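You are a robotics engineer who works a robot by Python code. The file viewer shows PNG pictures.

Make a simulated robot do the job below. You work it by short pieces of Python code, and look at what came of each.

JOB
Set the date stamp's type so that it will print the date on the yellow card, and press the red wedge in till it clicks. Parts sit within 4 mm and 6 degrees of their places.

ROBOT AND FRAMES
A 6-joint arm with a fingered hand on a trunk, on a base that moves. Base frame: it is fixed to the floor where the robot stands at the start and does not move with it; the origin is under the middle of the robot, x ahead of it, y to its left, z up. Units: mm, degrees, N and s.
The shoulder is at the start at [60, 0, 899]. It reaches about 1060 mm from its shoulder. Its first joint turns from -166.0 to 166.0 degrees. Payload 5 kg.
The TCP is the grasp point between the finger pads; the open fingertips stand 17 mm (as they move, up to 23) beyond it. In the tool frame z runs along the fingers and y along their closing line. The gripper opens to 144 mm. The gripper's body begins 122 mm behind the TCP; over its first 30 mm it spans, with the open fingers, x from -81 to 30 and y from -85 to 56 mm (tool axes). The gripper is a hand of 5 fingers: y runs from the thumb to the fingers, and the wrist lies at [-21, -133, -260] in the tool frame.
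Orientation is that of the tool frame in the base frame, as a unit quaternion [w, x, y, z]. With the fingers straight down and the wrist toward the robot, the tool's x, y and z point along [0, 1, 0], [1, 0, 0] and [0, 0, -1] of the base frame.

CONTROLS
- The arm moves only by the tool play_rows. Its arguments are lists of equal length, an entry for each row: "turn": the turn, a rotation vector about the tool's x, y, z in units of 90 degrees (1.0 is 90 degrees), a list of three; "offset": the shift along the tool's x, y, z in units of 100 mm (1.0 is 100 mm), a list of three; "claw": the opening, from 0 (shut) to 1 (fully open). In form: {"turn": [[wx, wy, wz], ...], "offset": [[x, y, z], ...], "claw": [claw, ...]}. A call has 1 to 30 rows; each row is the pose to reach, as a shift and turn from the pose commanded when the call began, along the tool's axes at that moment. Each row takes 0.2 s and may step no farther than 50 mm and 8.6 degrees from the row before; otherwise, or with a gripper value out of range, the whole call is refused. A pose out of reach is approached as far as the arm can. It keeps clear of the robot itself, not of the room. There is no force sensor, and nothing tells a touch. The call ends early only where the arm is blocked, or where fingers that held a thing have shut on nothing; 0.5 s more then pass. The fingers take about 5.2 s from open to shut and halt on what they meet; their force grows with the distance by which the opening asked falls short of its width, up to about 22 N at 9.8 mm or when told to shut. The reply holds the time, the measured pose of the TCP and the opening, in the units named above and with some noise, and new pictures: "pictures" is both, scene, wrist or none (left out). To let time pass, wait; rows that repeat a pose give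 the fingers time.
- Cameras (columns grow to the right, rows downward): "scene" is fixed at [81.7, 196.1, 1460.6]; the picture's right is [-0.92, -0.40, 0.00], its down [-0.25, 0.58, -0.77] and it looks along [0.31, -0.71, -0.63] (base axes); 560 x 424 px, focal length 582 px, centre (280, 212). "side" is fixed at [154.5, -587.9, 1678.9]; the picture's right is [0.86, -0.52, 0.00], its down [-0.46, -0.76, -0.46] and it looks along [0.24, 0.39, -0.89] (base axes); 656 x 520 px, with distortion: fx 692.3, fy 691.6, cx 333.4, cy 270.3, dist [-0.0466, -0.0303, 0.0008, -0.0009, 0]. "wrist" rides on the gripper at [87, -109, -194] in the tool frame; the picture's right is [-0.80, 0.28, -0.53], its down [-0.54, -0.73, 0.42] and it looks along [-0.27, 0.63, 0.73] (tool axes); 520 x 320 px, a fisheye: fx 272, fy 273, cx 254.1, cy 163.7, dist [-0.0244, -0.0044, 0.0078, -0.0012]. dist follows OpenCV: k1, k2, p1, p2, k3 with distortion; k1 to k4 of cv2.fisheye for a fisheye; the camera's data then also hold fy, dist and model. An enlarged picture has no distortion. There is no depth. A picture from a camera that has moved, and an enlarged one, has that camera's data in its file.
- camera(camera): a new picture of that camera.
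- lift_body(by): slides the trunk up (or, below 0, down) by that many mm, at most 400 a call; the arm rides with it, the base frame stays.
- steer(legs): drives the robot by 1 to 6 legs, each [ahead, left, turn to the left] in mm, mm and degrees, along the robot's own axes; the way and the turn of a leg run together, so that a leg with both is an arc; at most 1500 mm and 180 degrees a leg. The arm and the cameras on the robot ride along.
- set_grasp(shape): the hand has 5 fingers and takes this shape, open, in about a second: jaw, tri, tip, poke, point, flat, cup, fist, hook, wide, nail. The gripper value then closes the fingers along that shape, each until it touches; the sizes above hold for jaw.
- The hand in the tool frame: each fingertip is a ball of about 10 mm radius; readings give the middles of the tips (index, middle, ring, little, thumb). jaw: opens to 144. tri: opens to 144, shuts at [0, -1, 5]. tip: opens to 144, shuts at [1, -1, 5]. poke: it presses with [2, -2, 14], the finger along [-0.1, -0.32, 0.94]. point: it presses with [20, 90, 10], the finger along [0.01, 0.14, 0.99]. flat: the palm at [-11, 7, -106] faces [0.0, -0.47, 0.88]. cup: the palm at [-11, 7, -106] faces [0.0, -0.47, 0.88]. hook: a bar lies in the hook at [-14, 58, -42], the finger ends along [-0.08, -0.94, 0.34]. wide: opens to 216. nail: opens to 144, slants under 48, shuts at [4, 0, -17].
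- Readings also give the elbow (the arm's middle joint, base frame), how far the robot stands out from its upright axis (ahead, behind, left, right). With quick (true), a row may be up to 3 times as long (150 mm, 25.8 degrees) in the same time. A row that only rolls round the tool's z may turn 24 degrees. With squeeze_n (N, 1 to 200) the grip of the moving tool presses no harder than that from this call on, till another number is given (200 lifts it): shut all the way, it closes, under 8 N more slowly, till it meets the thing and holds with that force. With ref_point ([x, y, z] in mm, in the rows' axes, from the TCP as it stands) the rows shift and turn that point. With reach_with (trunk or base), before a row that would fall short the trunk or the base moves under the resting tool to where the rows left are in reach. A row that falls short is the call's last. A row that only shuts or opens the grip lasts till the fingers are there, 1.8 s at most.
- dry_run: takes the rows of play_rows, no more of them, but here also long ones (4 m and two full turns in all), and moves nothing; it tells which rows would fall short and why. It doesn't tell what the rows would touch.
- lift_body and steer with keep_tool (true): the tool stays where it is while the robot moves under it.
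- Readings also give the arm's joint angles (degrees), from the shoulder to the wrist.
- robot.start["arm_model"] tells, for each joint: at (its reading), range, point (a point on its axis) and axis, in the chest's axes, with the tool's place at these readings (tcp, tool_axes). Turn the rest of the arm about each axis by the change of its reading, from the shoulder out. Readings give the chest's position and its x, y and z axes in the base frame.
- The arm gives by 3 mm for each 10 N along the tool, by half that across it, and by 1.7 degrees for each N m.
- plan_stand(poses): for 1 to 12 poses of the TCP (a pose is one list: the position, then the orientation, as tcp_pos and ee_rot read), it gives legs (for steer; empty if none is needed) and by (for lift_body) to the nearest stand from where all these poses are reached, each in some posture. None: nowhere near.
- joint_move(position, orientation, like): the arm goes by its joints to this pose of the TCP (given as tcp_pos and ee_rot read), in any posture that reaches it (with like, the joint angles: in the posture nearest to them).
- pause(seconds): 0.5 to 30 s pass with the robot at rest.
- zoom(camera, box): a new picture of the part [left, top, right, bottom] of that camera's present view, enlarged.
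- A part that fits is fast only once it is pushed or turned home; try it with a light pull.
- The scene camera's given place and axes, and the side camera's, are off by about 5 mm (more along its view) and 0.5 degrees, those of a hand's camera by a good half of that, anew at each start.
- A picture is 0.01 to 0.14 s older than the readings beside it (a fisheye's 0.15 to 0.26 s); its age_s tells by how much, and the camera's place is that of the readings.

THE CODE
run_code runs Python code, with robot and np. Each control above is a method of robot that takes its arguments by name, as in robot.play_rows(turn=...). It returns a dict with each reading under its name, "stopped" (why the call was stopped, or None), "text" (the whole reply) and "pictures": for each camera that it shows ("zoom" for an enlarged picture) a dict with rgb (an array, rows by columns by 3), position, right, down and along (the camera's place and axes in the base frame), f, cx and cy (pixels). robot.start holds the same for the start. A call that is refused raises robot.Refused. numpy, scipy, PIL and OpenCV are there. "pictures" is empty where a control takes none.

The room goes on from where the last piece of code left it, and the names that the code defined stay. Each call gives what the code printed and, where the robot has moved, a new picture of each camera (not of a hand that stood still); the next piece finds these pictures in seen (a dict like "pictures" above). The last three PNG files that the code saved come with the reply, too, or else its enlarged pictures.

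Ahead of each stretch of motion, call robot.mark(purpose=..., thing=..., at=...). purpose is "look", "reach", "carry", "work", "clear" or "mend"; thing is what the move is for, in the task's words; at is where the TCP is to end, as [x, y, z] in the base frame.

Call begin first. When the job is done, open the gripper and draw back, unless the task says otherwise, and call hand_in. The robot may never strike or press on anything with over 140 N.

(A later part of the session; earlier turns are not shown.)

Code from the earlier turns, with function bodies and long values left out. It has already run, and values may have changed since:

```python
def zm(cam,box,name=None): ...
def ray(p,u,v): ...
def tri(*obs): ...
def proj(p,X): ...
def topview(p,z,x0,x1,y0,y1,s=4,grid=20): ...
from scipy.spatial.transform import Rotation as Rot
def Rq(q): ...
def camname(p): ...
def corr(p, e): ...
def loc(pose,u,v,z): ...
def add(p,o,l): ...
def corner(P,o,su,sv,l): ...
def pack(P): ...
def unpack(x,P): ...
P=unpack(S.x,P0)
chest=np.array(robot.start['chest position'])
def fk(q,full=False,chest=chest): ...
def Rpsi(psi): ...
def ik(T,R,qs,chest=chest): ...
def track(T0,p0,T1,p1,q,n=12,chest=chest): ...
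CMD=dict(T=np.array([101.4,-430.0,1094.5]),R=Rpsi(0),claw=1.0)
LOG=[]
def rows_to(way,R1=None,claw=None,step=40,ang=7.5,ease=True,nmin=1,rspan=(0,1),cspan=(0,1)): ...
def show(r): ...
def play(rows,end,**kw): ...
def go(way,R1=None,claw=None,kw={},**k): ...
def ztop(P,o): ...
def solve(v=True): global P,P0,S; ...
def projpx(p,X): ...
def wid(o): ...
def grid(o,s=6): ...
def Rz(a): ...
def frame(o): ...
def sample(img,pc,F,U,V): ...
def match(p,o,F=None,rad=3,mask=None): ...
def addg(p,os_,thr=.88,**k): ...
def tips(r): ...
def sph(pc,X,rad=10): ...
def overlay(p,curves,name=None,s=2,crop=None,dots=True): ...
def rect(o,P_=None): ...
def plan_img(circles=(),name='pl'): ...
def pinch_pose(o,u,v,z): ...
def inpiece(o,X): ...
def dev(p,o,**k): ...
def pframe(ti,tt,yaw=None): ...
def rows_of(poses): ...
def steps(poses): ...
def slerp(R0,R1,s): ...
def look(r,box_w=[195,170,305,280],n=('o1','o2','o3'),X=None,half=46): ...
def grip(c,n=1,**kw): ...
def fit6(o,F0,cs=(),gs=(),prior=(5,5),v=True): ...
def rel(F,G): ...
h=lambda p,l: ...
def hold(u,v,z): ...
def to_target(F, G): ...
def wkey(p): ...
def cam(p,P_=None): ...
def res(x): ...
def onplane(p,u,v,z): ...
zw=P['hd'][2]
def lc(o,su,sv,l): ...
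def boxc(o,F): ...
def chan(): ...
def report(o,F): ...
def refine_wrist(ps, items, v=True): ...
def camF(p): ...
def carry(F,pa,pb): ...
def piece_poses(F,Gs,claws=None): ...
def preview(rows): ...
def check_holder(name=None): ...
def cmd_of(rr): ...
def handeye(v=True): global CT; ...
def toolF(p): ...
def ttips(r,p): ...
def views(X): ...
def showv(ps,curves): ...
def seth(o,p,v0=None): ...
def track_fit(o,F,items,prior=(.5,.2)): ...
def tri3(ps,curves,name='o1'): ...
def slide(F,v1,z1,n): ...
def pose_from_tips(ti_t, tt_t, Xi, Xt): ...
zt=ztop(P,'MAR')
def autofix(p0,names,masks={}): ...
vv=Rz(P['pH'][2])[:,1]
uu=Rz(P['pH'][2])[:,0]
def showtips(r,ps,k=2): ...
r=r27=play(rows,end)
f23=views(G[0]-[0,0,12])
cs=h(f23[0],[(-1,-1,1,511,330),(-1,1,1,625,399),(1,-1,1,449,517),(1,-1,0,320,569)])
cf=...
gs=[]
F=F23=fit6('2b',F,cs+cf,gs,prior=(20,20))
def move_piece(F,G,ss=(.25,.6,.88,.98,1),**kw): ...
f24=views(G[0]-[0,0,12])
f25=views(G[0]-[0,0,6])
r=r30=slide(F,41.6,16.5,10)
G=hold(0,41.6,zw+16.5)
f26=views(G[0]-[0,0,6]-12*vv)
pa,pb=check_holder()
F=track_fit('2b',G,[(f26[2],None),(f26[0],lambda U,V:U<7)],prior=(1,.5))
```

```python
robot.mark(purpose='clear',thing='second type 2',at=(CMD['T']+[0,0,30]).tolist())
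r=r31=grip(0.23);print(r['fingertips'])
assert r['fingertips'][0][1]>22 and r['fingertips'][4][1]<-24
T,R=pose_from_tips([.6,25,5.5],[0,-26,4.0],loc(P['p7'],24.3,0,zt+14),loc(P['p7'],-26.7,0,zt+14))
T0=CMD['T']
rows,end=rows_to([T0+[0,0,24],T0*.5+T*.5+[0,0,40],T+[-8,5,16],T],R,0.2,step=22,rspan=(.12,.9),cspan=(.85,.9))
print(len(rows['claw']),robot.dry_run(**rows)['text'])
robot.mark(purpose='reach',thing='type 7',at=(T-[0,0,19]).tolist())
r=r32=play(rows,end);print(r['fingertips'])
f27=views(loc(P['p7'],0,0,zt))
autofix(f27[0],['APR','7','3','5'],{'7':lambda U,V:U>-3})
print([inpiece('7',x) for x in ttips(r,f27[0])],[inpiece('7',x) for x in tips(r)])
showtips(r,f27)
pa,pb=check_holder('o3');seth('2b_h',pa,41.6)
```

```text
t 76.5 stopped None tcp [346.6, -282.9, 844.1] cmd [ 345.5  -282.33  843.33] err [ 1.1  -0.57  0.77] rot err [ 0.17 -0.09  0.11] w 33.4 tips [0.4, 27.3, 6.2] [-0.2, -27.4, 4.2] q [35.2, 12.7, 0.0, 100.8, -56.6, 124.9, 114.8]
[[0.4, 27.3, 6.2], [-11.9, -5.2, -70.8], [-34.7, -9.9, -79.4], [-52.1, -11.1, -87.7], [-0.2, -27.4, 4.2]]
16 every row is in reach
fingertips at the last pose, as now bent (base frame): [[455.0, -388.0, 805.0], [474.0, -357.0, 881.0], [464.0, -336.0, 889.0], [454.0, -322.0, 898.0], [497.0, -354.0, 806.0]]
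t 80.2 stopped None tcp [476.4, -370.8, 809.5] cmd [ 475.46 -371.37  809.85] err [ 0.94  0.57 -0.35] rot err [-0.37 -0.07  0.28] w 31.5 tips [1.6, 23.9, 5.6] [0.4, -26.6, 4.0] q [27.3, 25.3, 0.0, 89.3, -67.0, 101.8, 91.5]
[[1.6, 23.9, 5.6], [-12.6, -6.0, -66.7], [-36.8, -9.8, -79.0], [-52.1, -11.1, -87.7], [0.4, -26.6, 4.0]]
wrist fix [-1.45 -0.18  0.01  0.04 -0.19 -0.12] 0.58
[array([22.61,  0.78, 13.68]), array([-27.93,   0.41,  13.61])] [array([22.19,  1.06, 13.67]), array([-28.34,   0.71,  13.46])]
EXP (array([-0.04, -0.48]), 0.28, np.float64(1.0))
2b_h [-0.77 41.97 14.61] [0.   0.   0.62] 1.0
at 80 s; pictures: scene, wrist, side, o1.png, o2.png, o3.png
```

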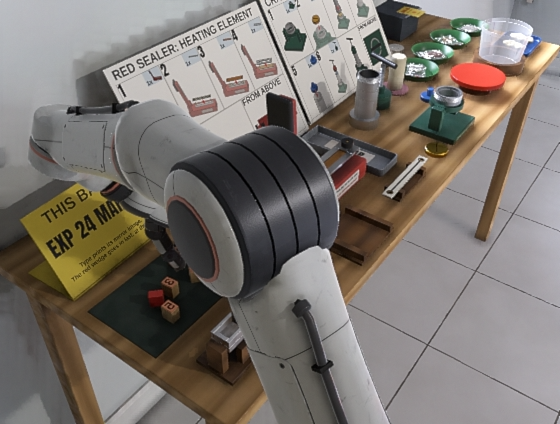

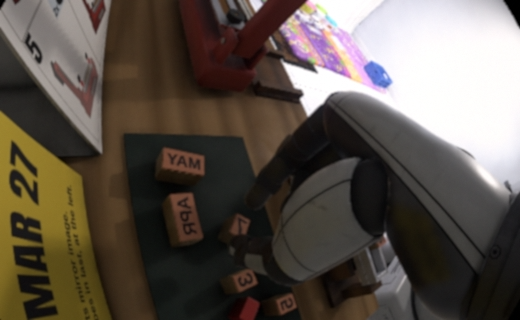

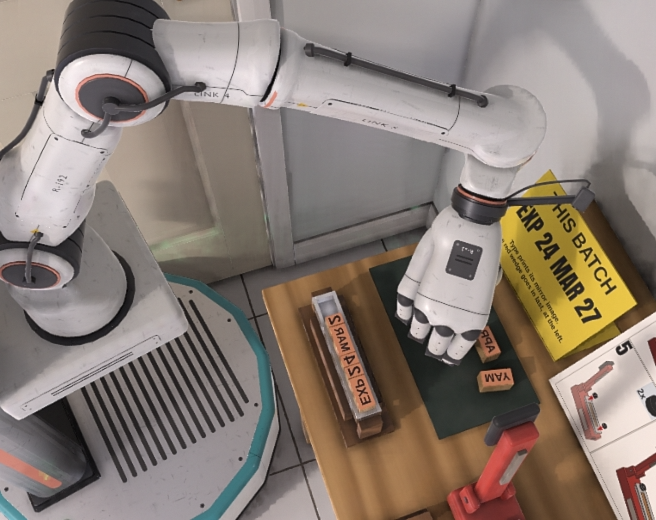

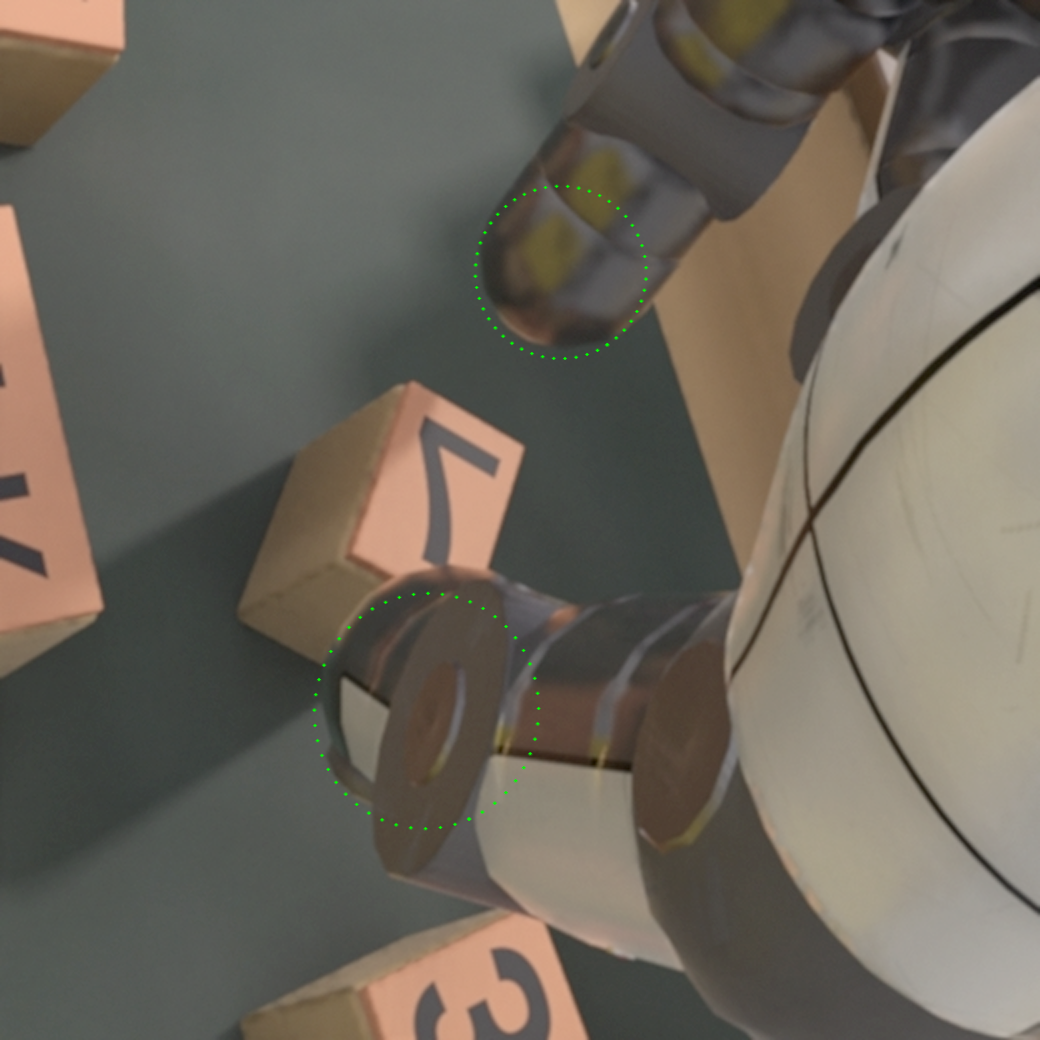

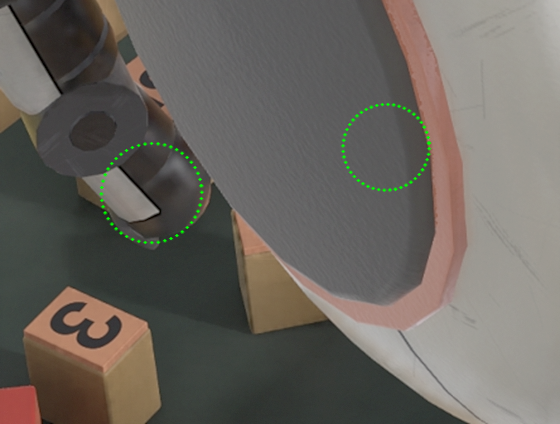

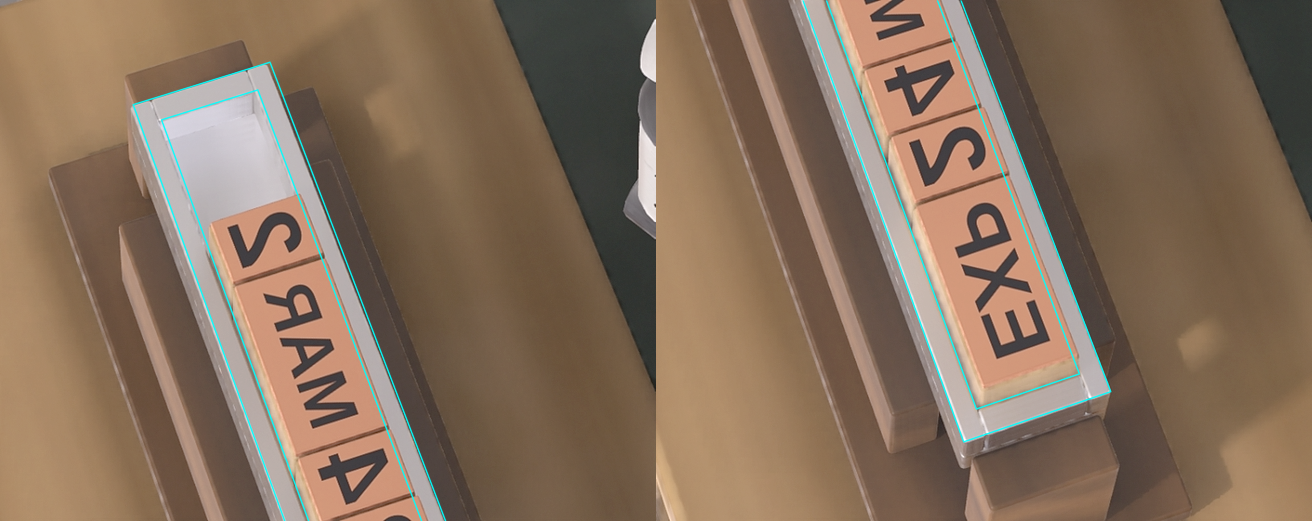

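```python
def update_holder(pb):
    old=np.array(P['pEXP']);seth('EXP',pb);new=P['pEXP'];da=new[2]-old[2]
    P['pH']=np.append(new[:2]+Rz(da)[:2,:2]@(P['pH'][:2]-old[:2]),P['pH'][2]+da)
P['pEXP']=np.array(P['pEXP']);P['pH']=np.array(P['pH']);pH0=P['pH'].copy()
update_holder(pb);vv=Rz(P['pH'][2])[:,1];uu=Rz(P['pH'][2])[:,0]
for o,p in(('2a_h',pb),('4_h',pb),('MAR_h',pa),('2b_h',pa)): seth(o,p)
wz=zm('side',[302,283,352,323]);overlay(wz,chan(),'o3',s=1)
d=np.array([.8,-.3,-18.3])
r=r33=go([CMD['T']+frame('7')[1]@(d*[1,1,.4]),CMD['T']+frame('7')[1]@d],step=6);print([inpiece('7',x) for x in tips(r)])
assert r['stopped'] is None
r=r34=grip(0.118,n=2,squeeze_n=4);print(r['fingertips'])
f28=views(loc(P['p7'],0,0,zt));autofix(f28[0],['APR','3','5'])
print([inpiece('7',x) for x in ttips(r,f28[0])],dev(f28[0],'7'))
showv(f28[:2],[])
```

```text
EXP [  0.05 -62.16  14.61] [0.   0.   0.24] 1.0
2a_h [ -0.18 -31.88  14.61] [ 0.    0.   -0.76] 1.0
4_h [ -0.24 -16.27  14.61] [0.   0.   0.11] 1.0
MAR_h [-0.31 12.65 14.61] [ 0.    0.   -0.81] 1.0
2b_h [-0.22 42.45 14.61] [0.   0.   0.34] 1.0
t 81.3 stopped None tcp [475.5, -371.6, 792.3] cmd [ 474.65 -371.65  791.55] err [0.85 0.05 0.75] rot err [-0.11 -0.07  0.39] w 32.3 tips [3.4, 24.0, 6.8] [0.4, -26.6, 4.0] q [27.4, 26.3, 0.0, 90.6, -66.0, 99.3, 94.0]
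[array([23.55,  2.85, -4.83]), array([-27.16,   0.79,  -3.62])]
t 83.0 stopped None tcp [475.6, -371.6, 792.6] cmd [ 474.65 -371.65  791.55] err [0.95 0.05 1.05] rot err [-0.11 -0.06  0.28] w 19.4 tips [1.4, 21.1, 5.7] [-1.1, -19.5, 4.3] q [27.4, 26.3, 0.0, 90.6, -66.0, 99.3, 93.9]
[[1.4, 21.1, 5.7], [-13.0, -5.1, -76.8], [-35.3, -8.8, -87.1], [-51.1, -10.0, -95.5], [-1.1, -19.5, 4.3]]
wrist fix [ 0.12 -0.8  -1.2   0.04  0.   -0.08] 0.5
[array([20.29,  0.65, -4.53]), array([-20.37,  -1.12,  -4.47])] (array([ 1.79, -1.34]), -0.29, np.float64(0.91))
at 83 s; pictures: scene, wrist, side, o3.png, o1.png, o2.png
```

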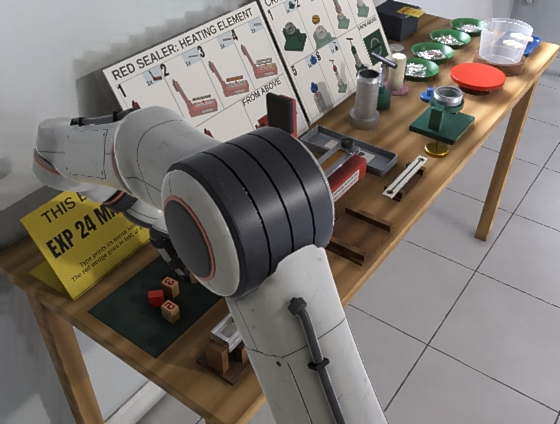

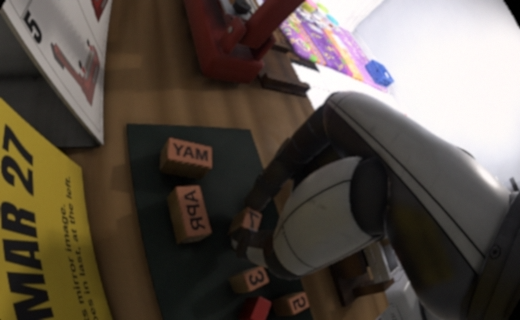

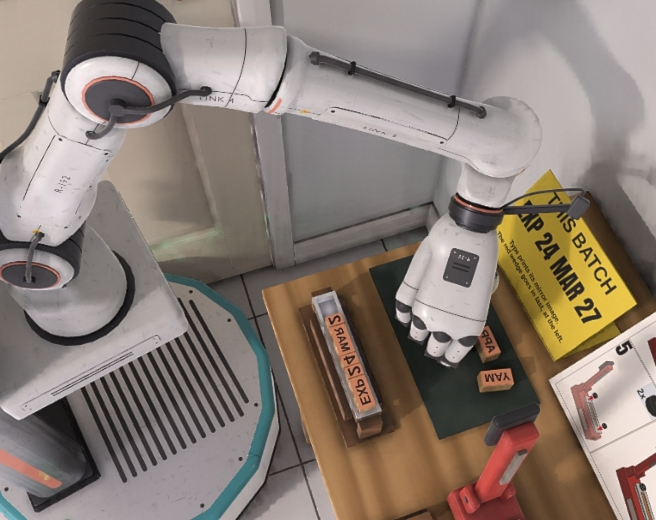

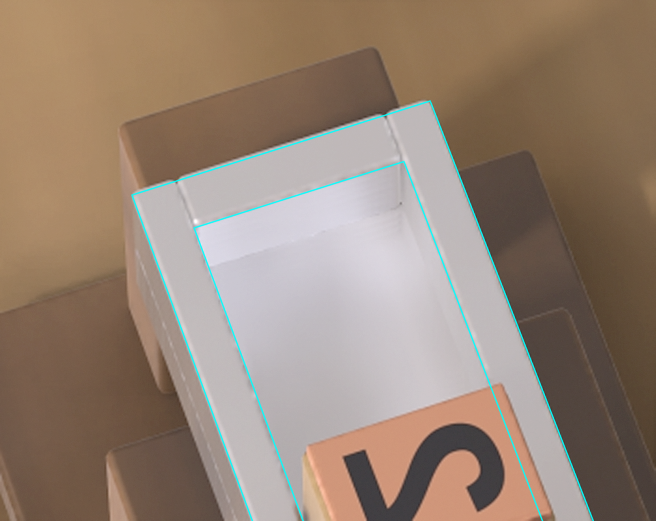

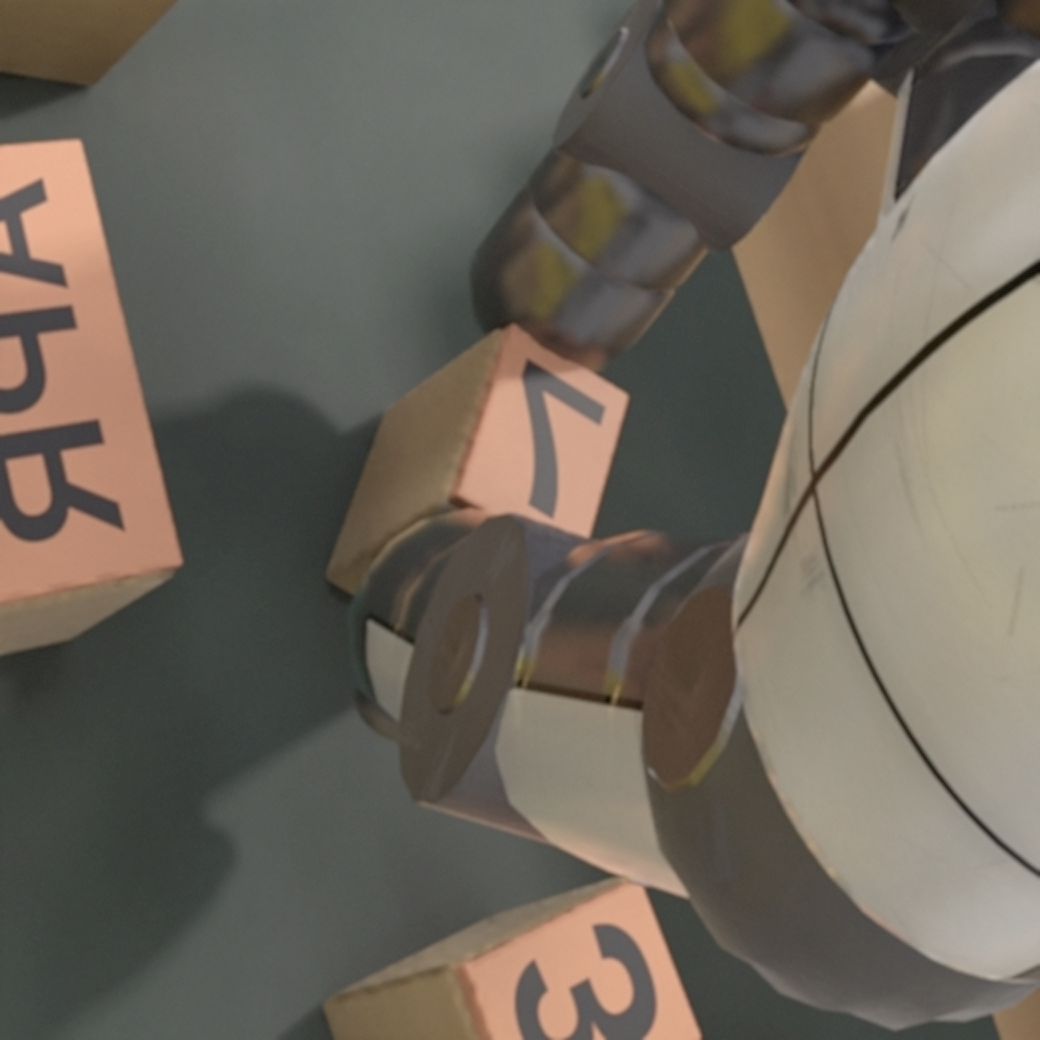

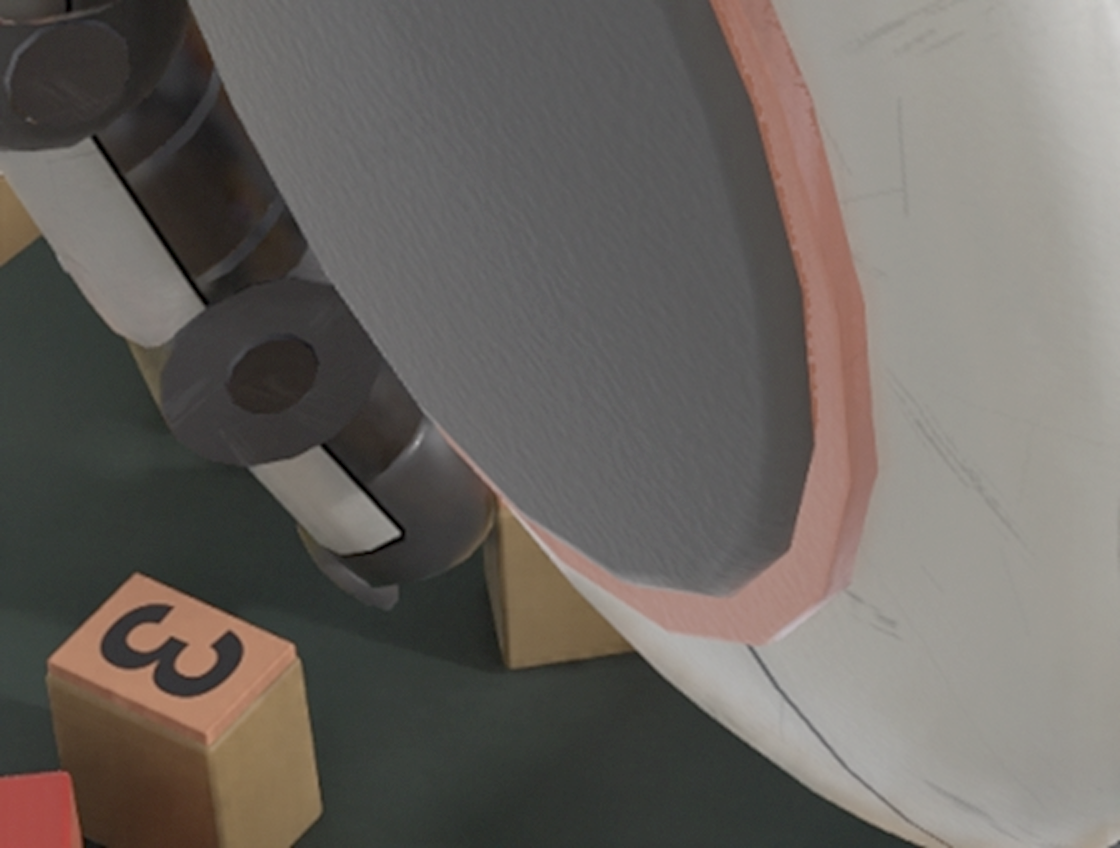

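```python
cs=h(f28[0],[(1,1,1,514,323),(1,-1,1,630,394),(-1,1,1,457,497),(-1,1,0,324,580),(1,1,0,386,407)])+h(f28[1],[(-1,-1,0,506,670)])
F=F28=fit6('7',frame('7'),cs,prior=(20,20));print(rel(F,frame('7')),[rel((x,np.eye(3)),F)[0] for x in ttips(r34,f28[0])])
G=hold(0,66,zw+25.9+6)
T,R=to_target(F,G);T0=CMD['T']
rows,end=rows_to([T0+[0,0,32],T0*.5+T*.5+[8,8,52],T+[8,0,22],T],R,step=20,ang=8.3,rspan=(.06,.92))
def settle(rows):
    # a soft last step, so that the hand is at rest for the pictures
    for k in('turn','offset'):
        a,b=np.array(rows[k][-2]),np.array(rows[k][-1]);rows[k]=rows[k][:-1]+[(a+.8*(b-a)).tolist(),b.tolist()]
    rows['claw']=rows['claw']+rows['claw'][-1:];return rows
rows=settle(rows)
print(len(rows['claw']),robot.dry_run(**rows)['text']);preview(rows)
```

```text
fit rms 0.21 sd [0.58 0.35 0.54 1.44 1.25 1.27]
(array([ 1.14, -1.36,  0.62]), array([-0.05,  2.84, -0.75])) [array([19.35,  2.27, -4.19]), array([-21.23,  -0.04,  -6.15])]
25 would fall short: row 16, 17, 18, 19, 20, 21, 22, 23, 24, 25 (row 16: the arm would meet the robot's body; short by 8.0 mm and 4.0 degrees; another posture of the arm reaches the last pose; with reach_with the robot looks for a place from which the rows are in reach)
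fingertips at the last pose, as now bent (base frame): [[372.0, -261.0, 855.0], [338.0, -268.0, 936.0], [327.0, -288.0, 946.0], [324.0, -304.0, 954.0], [333.0, -254.0, 854.0]]
[ 475. -372.  796.] [ 28.  26.   0.  91. -66.  99.  93.] wrist [ 570. -266. 1052.] cam [ 618. -366.  987.]
[ 475. -372.  802.] [ 28.  25.   0.  90. -66. 100.  92.] wrist [ 570. -266. 1059.] cam [ 618. -366.  993.]
[ 475. -372.  810.] [ 27.  24.   0.  91. -67. 100.  91.] wrist [ 566. -263. 1066.] cam [ 618. -361. 1001.]
[ 475. -372.  818.] [ 27.  22.   0.  93. -67.  96.  89.] wrist [ 556. -254. 1074.] cam [ 616. -348. 1009.]
[ 475. -372.  825.] [ 27.  19.   0.  96. -67.  92.  87.] wrist [ 543. -246. 1081.] cam [ 613. -333. 1016.]
[ 473. -370.  833.] [ 27.  16.   0.  99. -66.  87.  85.] wrist [ 527. -236. 1088.] cam [ 606. -315. 1024.]
[ 470. -365.  841.] [ 27.  12.   0. 103. -66.  81.  82.] wrist [ 507. -225. 1096.] cam [ 595. -294. 1031.]
[ 465. -358.  849.] [ 27.   8.   0. 108. -65.  75.  79.] wrist [ 483. -214. 1103.] cam [ 579. -271. 1039.]
[ 458. -349.  857.] [ 27.   3.   0. 112. -64.  69.  75.] wrist [ 456. -203. 1111.] cam [ 559. -247. 1047.]
[ 449. -339.  864.] [ 28.  -2.   0. 117. -61.  63.  70.] wrist [ 427. -193. 1117.] cam [ 535. -223. 1054.]
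[ 440. -328.  870.] [ 29.  -7.   0. 121. -58.  56.  64.] wrist [ 397. -186. 1123.] cam [ 509. -200. 1060.]
[ 431. -317.  875.] [ 31. -12.   0. 125. -53.  50.  56.] wrist [ 367. -182. 1127.] cam [ 480. -180. 1064.]
[ 422. -308.  877.] [ 33. -16.   0. 129. -46.  43.  45.] wrist [ 339. -182. 1129.] cam [ 450. -164. 1066.]
[ 413. -299.  878.] [ 36. -20.   0. 131. -35.  37.  30.] wrist [ 312. -185. 1129.] cam [ 420. -152. 1066.]
[ 402. -289.  879.] [ 40. -23.   0. 134. -21.  34.  10.] wrist [ 287. -190. 1130.] cam [ 389. -142. 1067.]
[ 391. -279.  880.] [ 44. -26.   0. 136.  -5.  34. -12.] wrist [ 263. -195. 1130.] cam [ 358. -134. 1067.]
[ 381. -270.  881.] [ 48. -27.   0. 137.   8.  36. -34.] wrist [ 243. -203. 1130.] cam [ 329. -130. 1067.]
[ 371. -264.  881.] [ 52. -28.   0. 137.  18.  41. -53.] wrist [ 226. -213. 1130.] cam [ 303. -130. 1067.]
[ 364. -259.  881.] [ 56. -27.   0. 137.  23.  47. -68.] wrist [ 214. -224. 1130.] cam [ 281. -134. 1067.]
[ 359. -258.  881.] [ 59. -26.   0. 136.  26.  52. -79.] wrist [ 206. -238. 1130.] cam [ 263. -141. 1066.]
[ 355. -258.  879.] [ 61. -25.   0. 136.  28.  56. -87.] wrist [ 201. -248. 1127.] cam [ 252. -148. 1064.]
[ 353. -258.  872.] [ 61. -25.   0. 136.  29.  55. -88.] wrist [ 198. -248. 1120.] cam [ 249. -148. 1056.]
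[ 351. -258.  864.] [ 61. -24.   0. 137.  30.  54. -89.] wrist [ 197. -248. 1113.] cam [ 247. -148. 1049.]
[ 350. -258.  860.] [ 61. -24.   0. 138.  30.  54. -90.] wrist [ 196. -248. 1109.] cam [ 247. -148. 1045.]
[ 350. -258.  859.] [ 61. -24.   0. 138.  30.  54. -90.] wrist [ 196. -248. 1108.] cam [ 246. -148. 1044.]
at 83 s; pictures: scene, wrist, side
```

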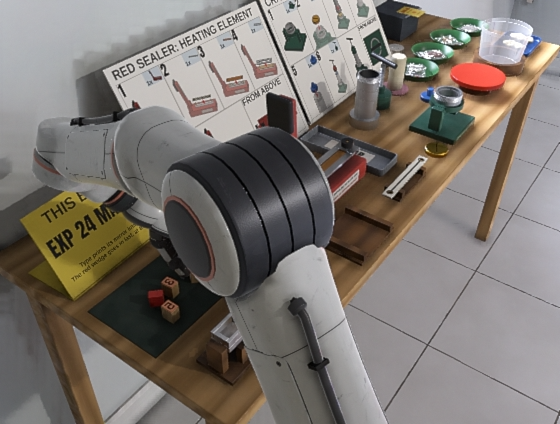

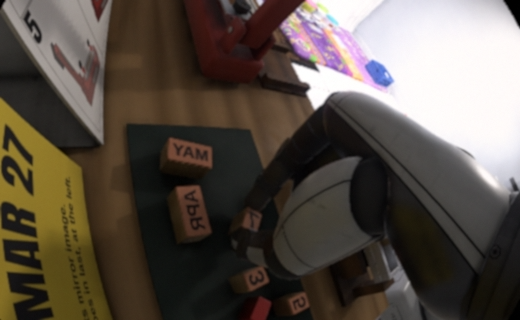

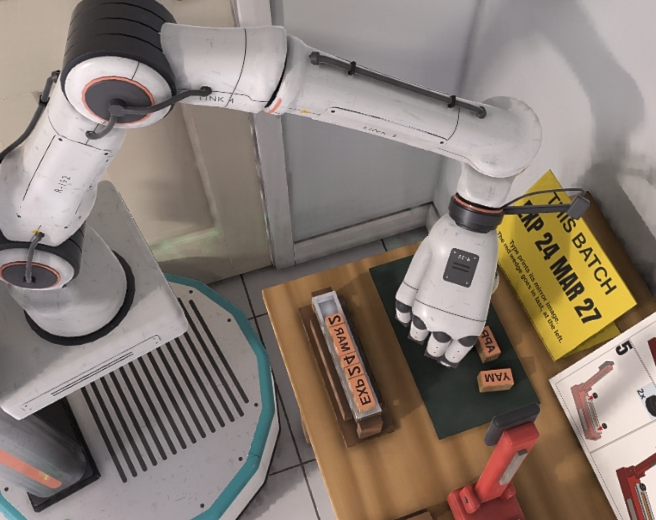

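```python
def dr(way,R,**k):
    rows,end=rows_to(way,R,**k);t=robot.dry_run(**rows)['text'].split('\n')[0];print(len(rows['claw']),t);return rows,end
dr([T0+[0,0,40],T0+[-30,0,70],T+[0,0,25]-60*vv,T+[0,0,22],T,T-[0,0,16],T-[0,0,16]-8*vv],R,step=25,ang=8.3,rspan=(.05,.5))
dr([T0+[0,0,40],T0+[-30,0,70],T+[0,0,25]-60*vv],R,step=25,ang=8.3,rspan=(.05,.9))
def quat(R):
    q=Rot.from_matrix(R).as_quat();return [q[3],q[0],q[1],q[2]]
print(robot.plan_stand(poses=[list(T+[0,0,22])+quat(R),list(T-[0,0,16])+quat(R)])['text'])
qq=np.array([61,-24,0,138,30,54,-90.])
for dz in(-100,-50,0,50,100):
    print(dz,[ik(T+[0,0,a],R,qq,chest+[0,0,dz])[0].round() for a in(20,-16)])
for dx,dy in((-40,0),(-60,0),(0,40),(0,60),(-40,40)):
    print(dx,dy,[ik(T+[0,0,a],R,qq,chest+[dx,dy,0])[0].round() for a in(20,-16)])
```

```text
30 would fall short: row 23, 24, 25 (row 23: the arm would meet the robot's body; short by 5.0 mm and 0.0 degrees; another posture of the arm reaches the last pose; with reach_with the robot looks for a place from which the rows are in reach)
25 every row is in reach
legs: []
by: 100.0
-100 [array([ 61., -28.,   0., 123.,  16.,  71., -81.]), array([ 61., -27.,   0., 128.,  20.,  66., -83.])]
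-50 [array([ 61., -27.,   0., 130.,  21.,  64., -84.]), array([ 61., -26.,   0., 134.,  26.,  59., -87.])]
0 [array([ 61., -25.,   0., 136.,  28.,  57., -88.]), array([ 61., -23.,   0., 139.,  33.,  52., -92.])]
50 [array([ 61., -22.,   0., 141.,  35.,  50., -94.]), array([  61.,  -19.,    0.,  144.,   43.,   45., -100.])]
100 [array([  61.,  -17.,    0.,  145.,   46.,   43., -103.]), array([  61.,  -12.,    0.,  147.,   55.,   39., -113.])]
-40 0 [array([ 55., -21.,   0., 133.,  28.,  51., -81.]), array([ 55., -19.,   0., 136.,  34.,  46., -85.])]
-60 0 [array([ 52., -19.,   0., 131.,  28.,  48., -77.]), array([ 52., -17.,   0., 135.,  34.,  43., -82.])]
0 40 [array([ 65., -19.,   0., 131.,  29.,  58., -93.]), array([ 65., -16.,   0., 134.,  34.,  53., -97.])]
0 60 [array([ 66., -16.,   0., 128.,  29.,  59., -95.]), array([ 66., -13.,   0., 132.,  34.,  54., -99.])]
-40 40 [array([ 59., -15.,   0., 128.,  29.,  53., -86.]), array([ 59., -13.,   0., 132.,  35.,  48., -91.])]
at 83 s; pictures: scene, wrist, side
```

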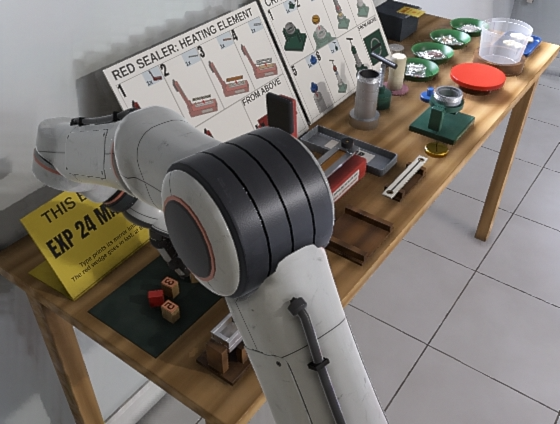

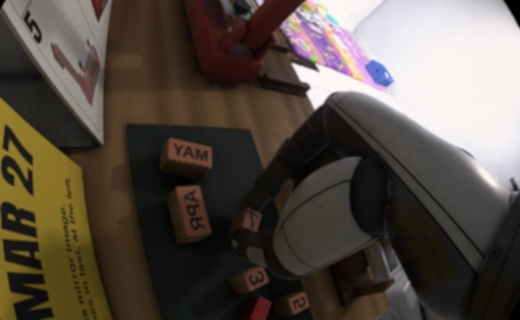

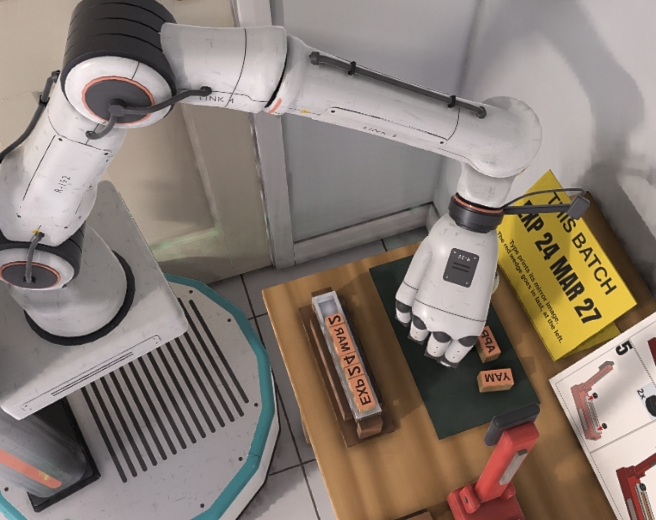

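```python
robot.mark(purpose='carry',thing='type 7',at=(T-8*vv-[0,0,16]).tolist())
ch0=np.array(r34['chest position'])
r=r35=robot.lift_body(by=40);print(r['text'])
dzc=np.array(r['chest position'])-ch0;print(dzc)
CMD['T']=CMD['T']+[0,0,40];chest[:]=r['chest position'];LOG.append((dict(CMD),{k:v for k,v in r.items() if k!='pictures'}));show(r)
for c in('scene','side'): print(c,robot.camera(camera=c)['pictures'][c]['position'])
T0=CMD['T']
rows,end=dr([T0*.75+T*.25+[0,0,26],T0*.4+T*.6+[0,0,30],T+[10,-6,20],T],R,step=20,ang=8.3,rspan=(0,.85))
```

```text
t: 84.1
tcp_pos: [475.1, -371.9, 831.3]
ee_rot: [0.014, 0.903, -0.429, -0.007]
gripper_width: 18.7
shape: tip
fingertips: [[1.7, 19.5, 6.1], [-12.0, -4.3, -77.9], [-34.8, -7.5, -89.3], [-51.5, -8.0, -95.6], [-1.1, -19.5, 4.3]]
joint angles: [27.4, 26.3, 0.0, 90.6, -66.0, 99.2, 94.0]
elbow: [230.2, -85.6, 1236.1]
trunk travel left (down, up): [-348.0, 242.0]
robot x, y, heading: [-1.8, -1.5, 0.1]
stands out: [650.0, 319.0, 319.0, 428.0]
chest position: [1.2, 0.1, 938.0]
chest axes: [[1.0, 0.0, -0.0009], [0.0, 1.0, 0.0005], [0.0009, -0.0005, 1.0]]
[ 0.9  1.  38.9]
t 84.1 stopped None tcp [475.1, -371.9, 831.3] cmd [ 474.65 -371.65  831.55] err [ 0.45 -0.25 -0.25] rot err [-0.11 -0.06  0.28] w 18.7 tips [1.7, 19.5, 6.1] [-1.1, -19.5, 4.3] q [27.4, 26.3, 0.0, 90.6, -66.0, 99.2, 94.0]
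scene [  81.7  196.1 1460.6]
side [ 154.5 -587.9 1678.9]
25 every row is in reach
at 84 s; pictures: scene, wrist, side
```

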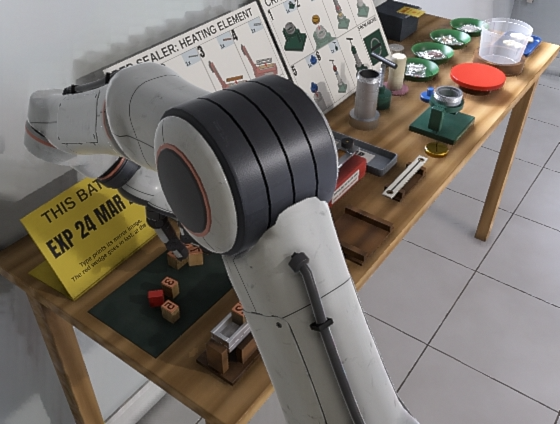

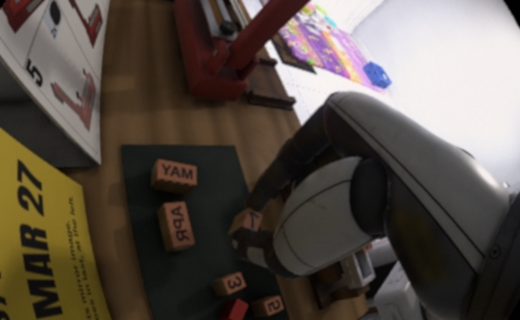

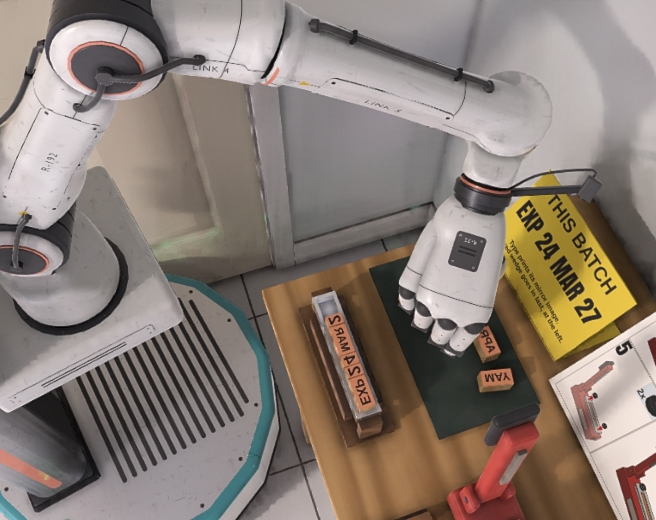

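```python
r=r36=play(settle(rows),end);print(r['fingertips'])
f29=views(G[0]-[0,0,12]);autofix(f29[0],['APR','3','5','EXP','4_h','2a_h','MAR_h','2b_h']);showv(f29,chan())
```

```text
t 90.5 stopped None tcp [350.2, -255.6, 859.4] cmd [ 350.21 -257.62  859.24] err [-0.01  2.02  0.16] rot err [0.06 0.12 0.25] w 20.9 tips [1.2, 19.9, 4.7] [-2.7, -18.5, 4.0] q [61.0, -21.3, 0.0, 141.8, 37.0, 48.0, -94.8]
[[1.2, 19.9, 4.7], [-12.0, -4.2, -78.6], [-35.1, -7.1, -88.1], [-51.5, -8.0, -95.6], [-2.7, -18.5, 4.0]]
skip APR 0.19
skip 3 0.55
skip 4_h 0.47
skip 2a_h 0.21
skip MAR_h -0.03
skip 2b_h 0.28
wrist fix [-0.12  0.38 -0.4  -0.08 -0.04 -0.06] 0.33
at 90 s; pictures: scene, wrist, side, o1.png, o2.png, o3.png
```

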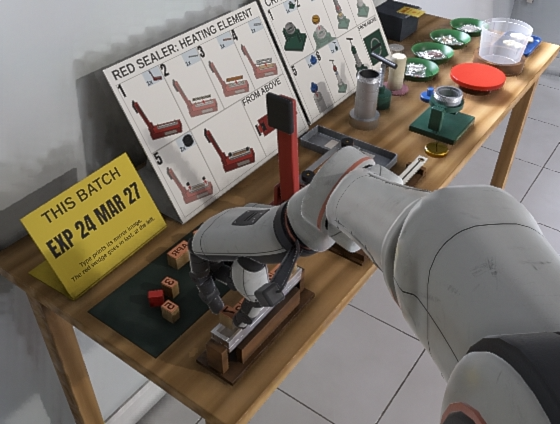

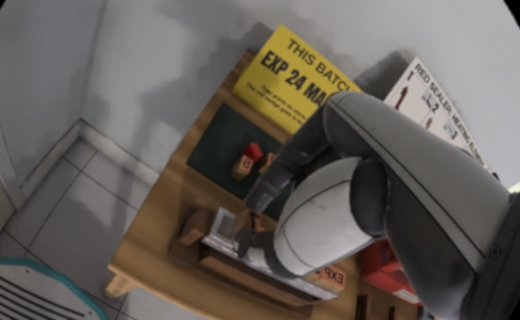

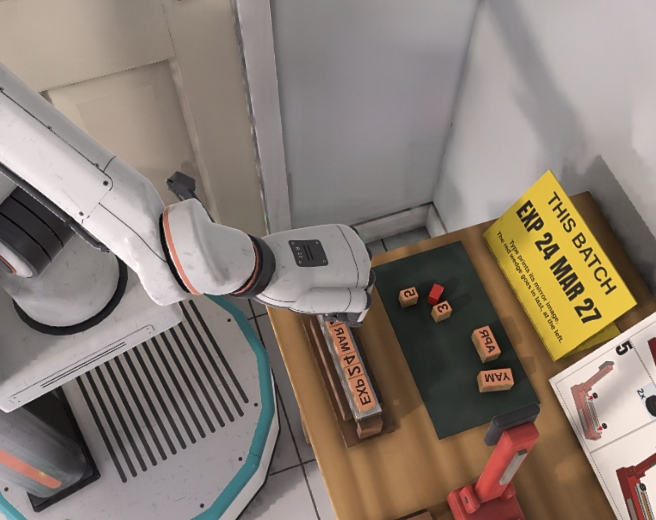

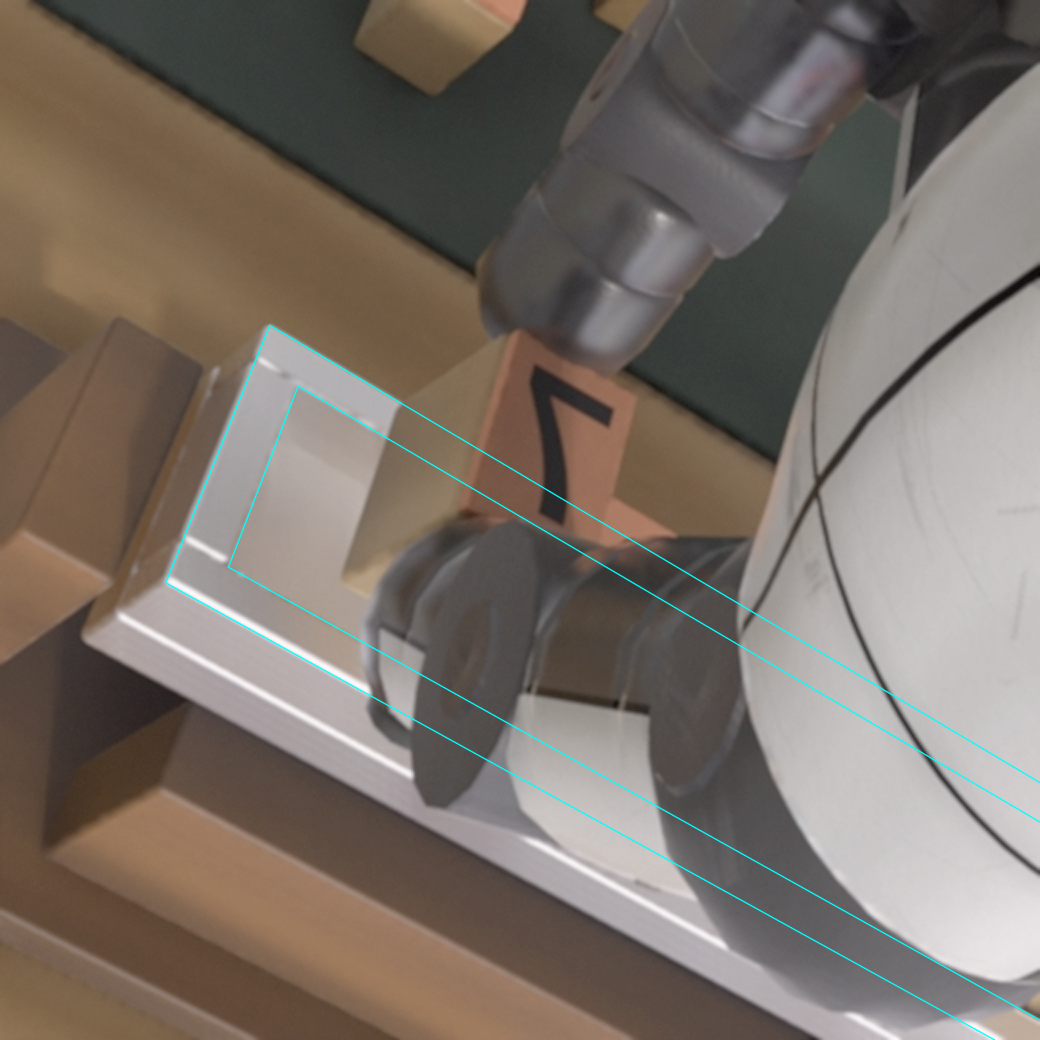

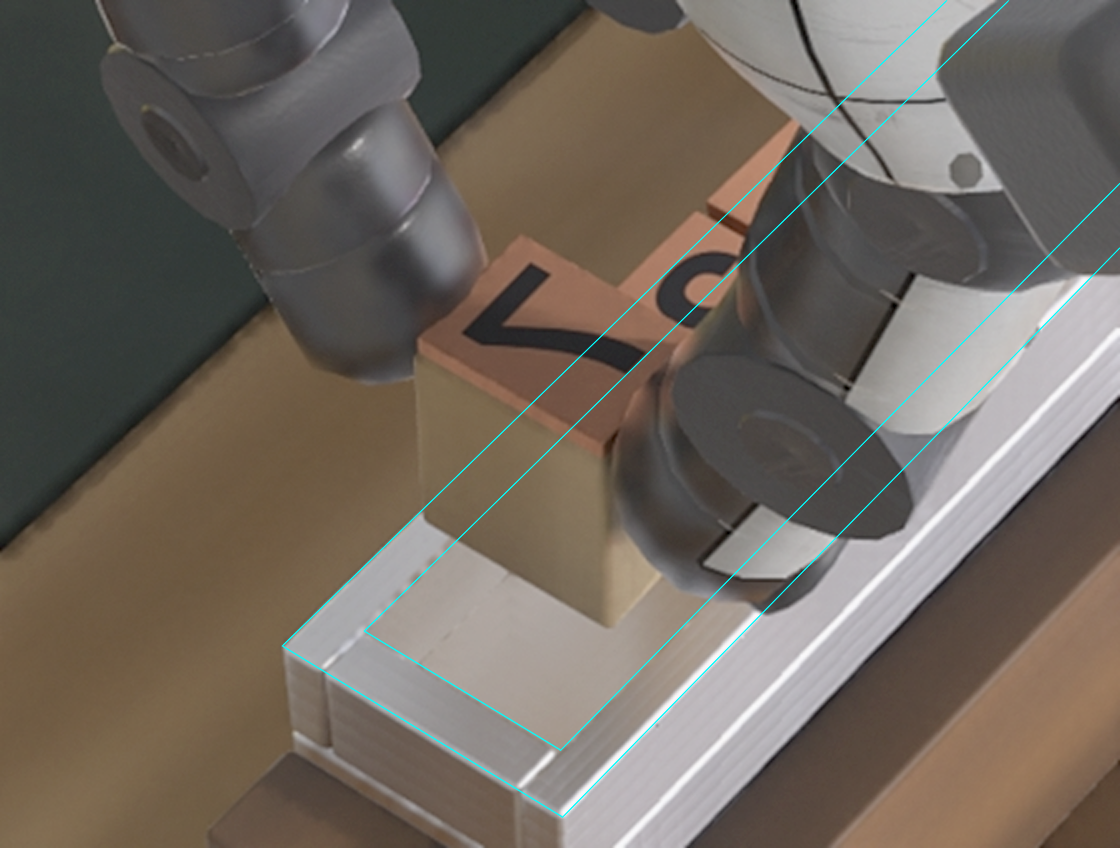

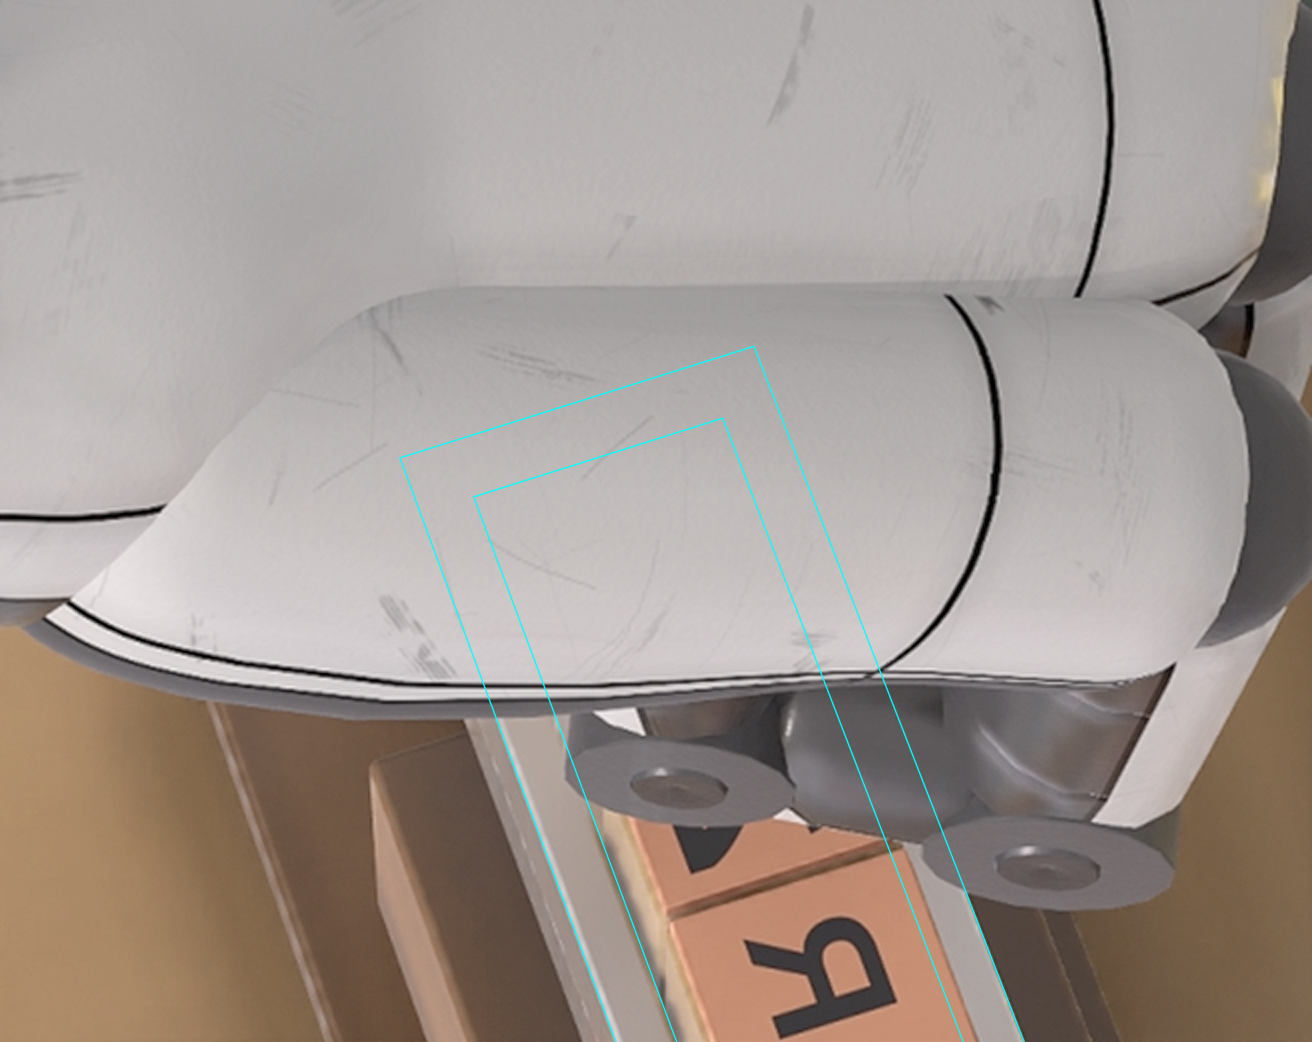

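```python
cs=h(f29[0],[(1,1,1,522,328),(1,-1,1,638,395),(-1,1,1,473,511),(-1,1,0,339,579),(1,1,0,398,403)])+h(f29[1],[(1,1,1,418,335),(1,-1,1,520,234),(-1,1,1,603,442),(-1,1,0,608,631),(1,1,0,421,517)])
F=fit6('7',G,cs,prior=(20,20));report('7',F)
gs=[]
for p,m in((f29[1],None),(f29[0],lambda U,V:U>-7.5)):
    L,UV,c=match(p,'7',F,mask=m);print(c);gs.append((p,L,UV))
F=F29=fit6('7',F,cs,gs,prior=(20,20));report('7',F)
print([rel((x,np.eye(3)),F)[0] for x in ttips(r36,f29[0])])
tri3(f29,boxc('7',F)+chan())
```

```text
fit rms 0.39 sd [0.63 0.97 1.32 0.62 0.58 0.63]
top [ 2.12 63.91 29.7 ] [ 0.24 -1.48  1.35]
bottom corners [[13.57, 72.23, 4.12], [13.95, 56.34, 4.06], [-8.0, 55.82, 3.49], [-8.37, 71.72, 3.56]]
0.9085054746535537
0.9036788305760541
fit rms 0.68 sd [0.46 0.78 1.03 0.47 0.41 0.4 ]
top [ 2.59 63.95 29.01] [-0.88 -1.66  1.45]
bottom corners [[14.12, 71.79, 3.31], [14.52, 55.9, 3.56], [-7.43, 55.34, 2.93], [-7.83, 71.23, 2.68]]
[array([15.99,  4.18, -0.57]), array([-22.5 ,   1.47,  -1.73])]
at 90 s; pictures: o1.png
```

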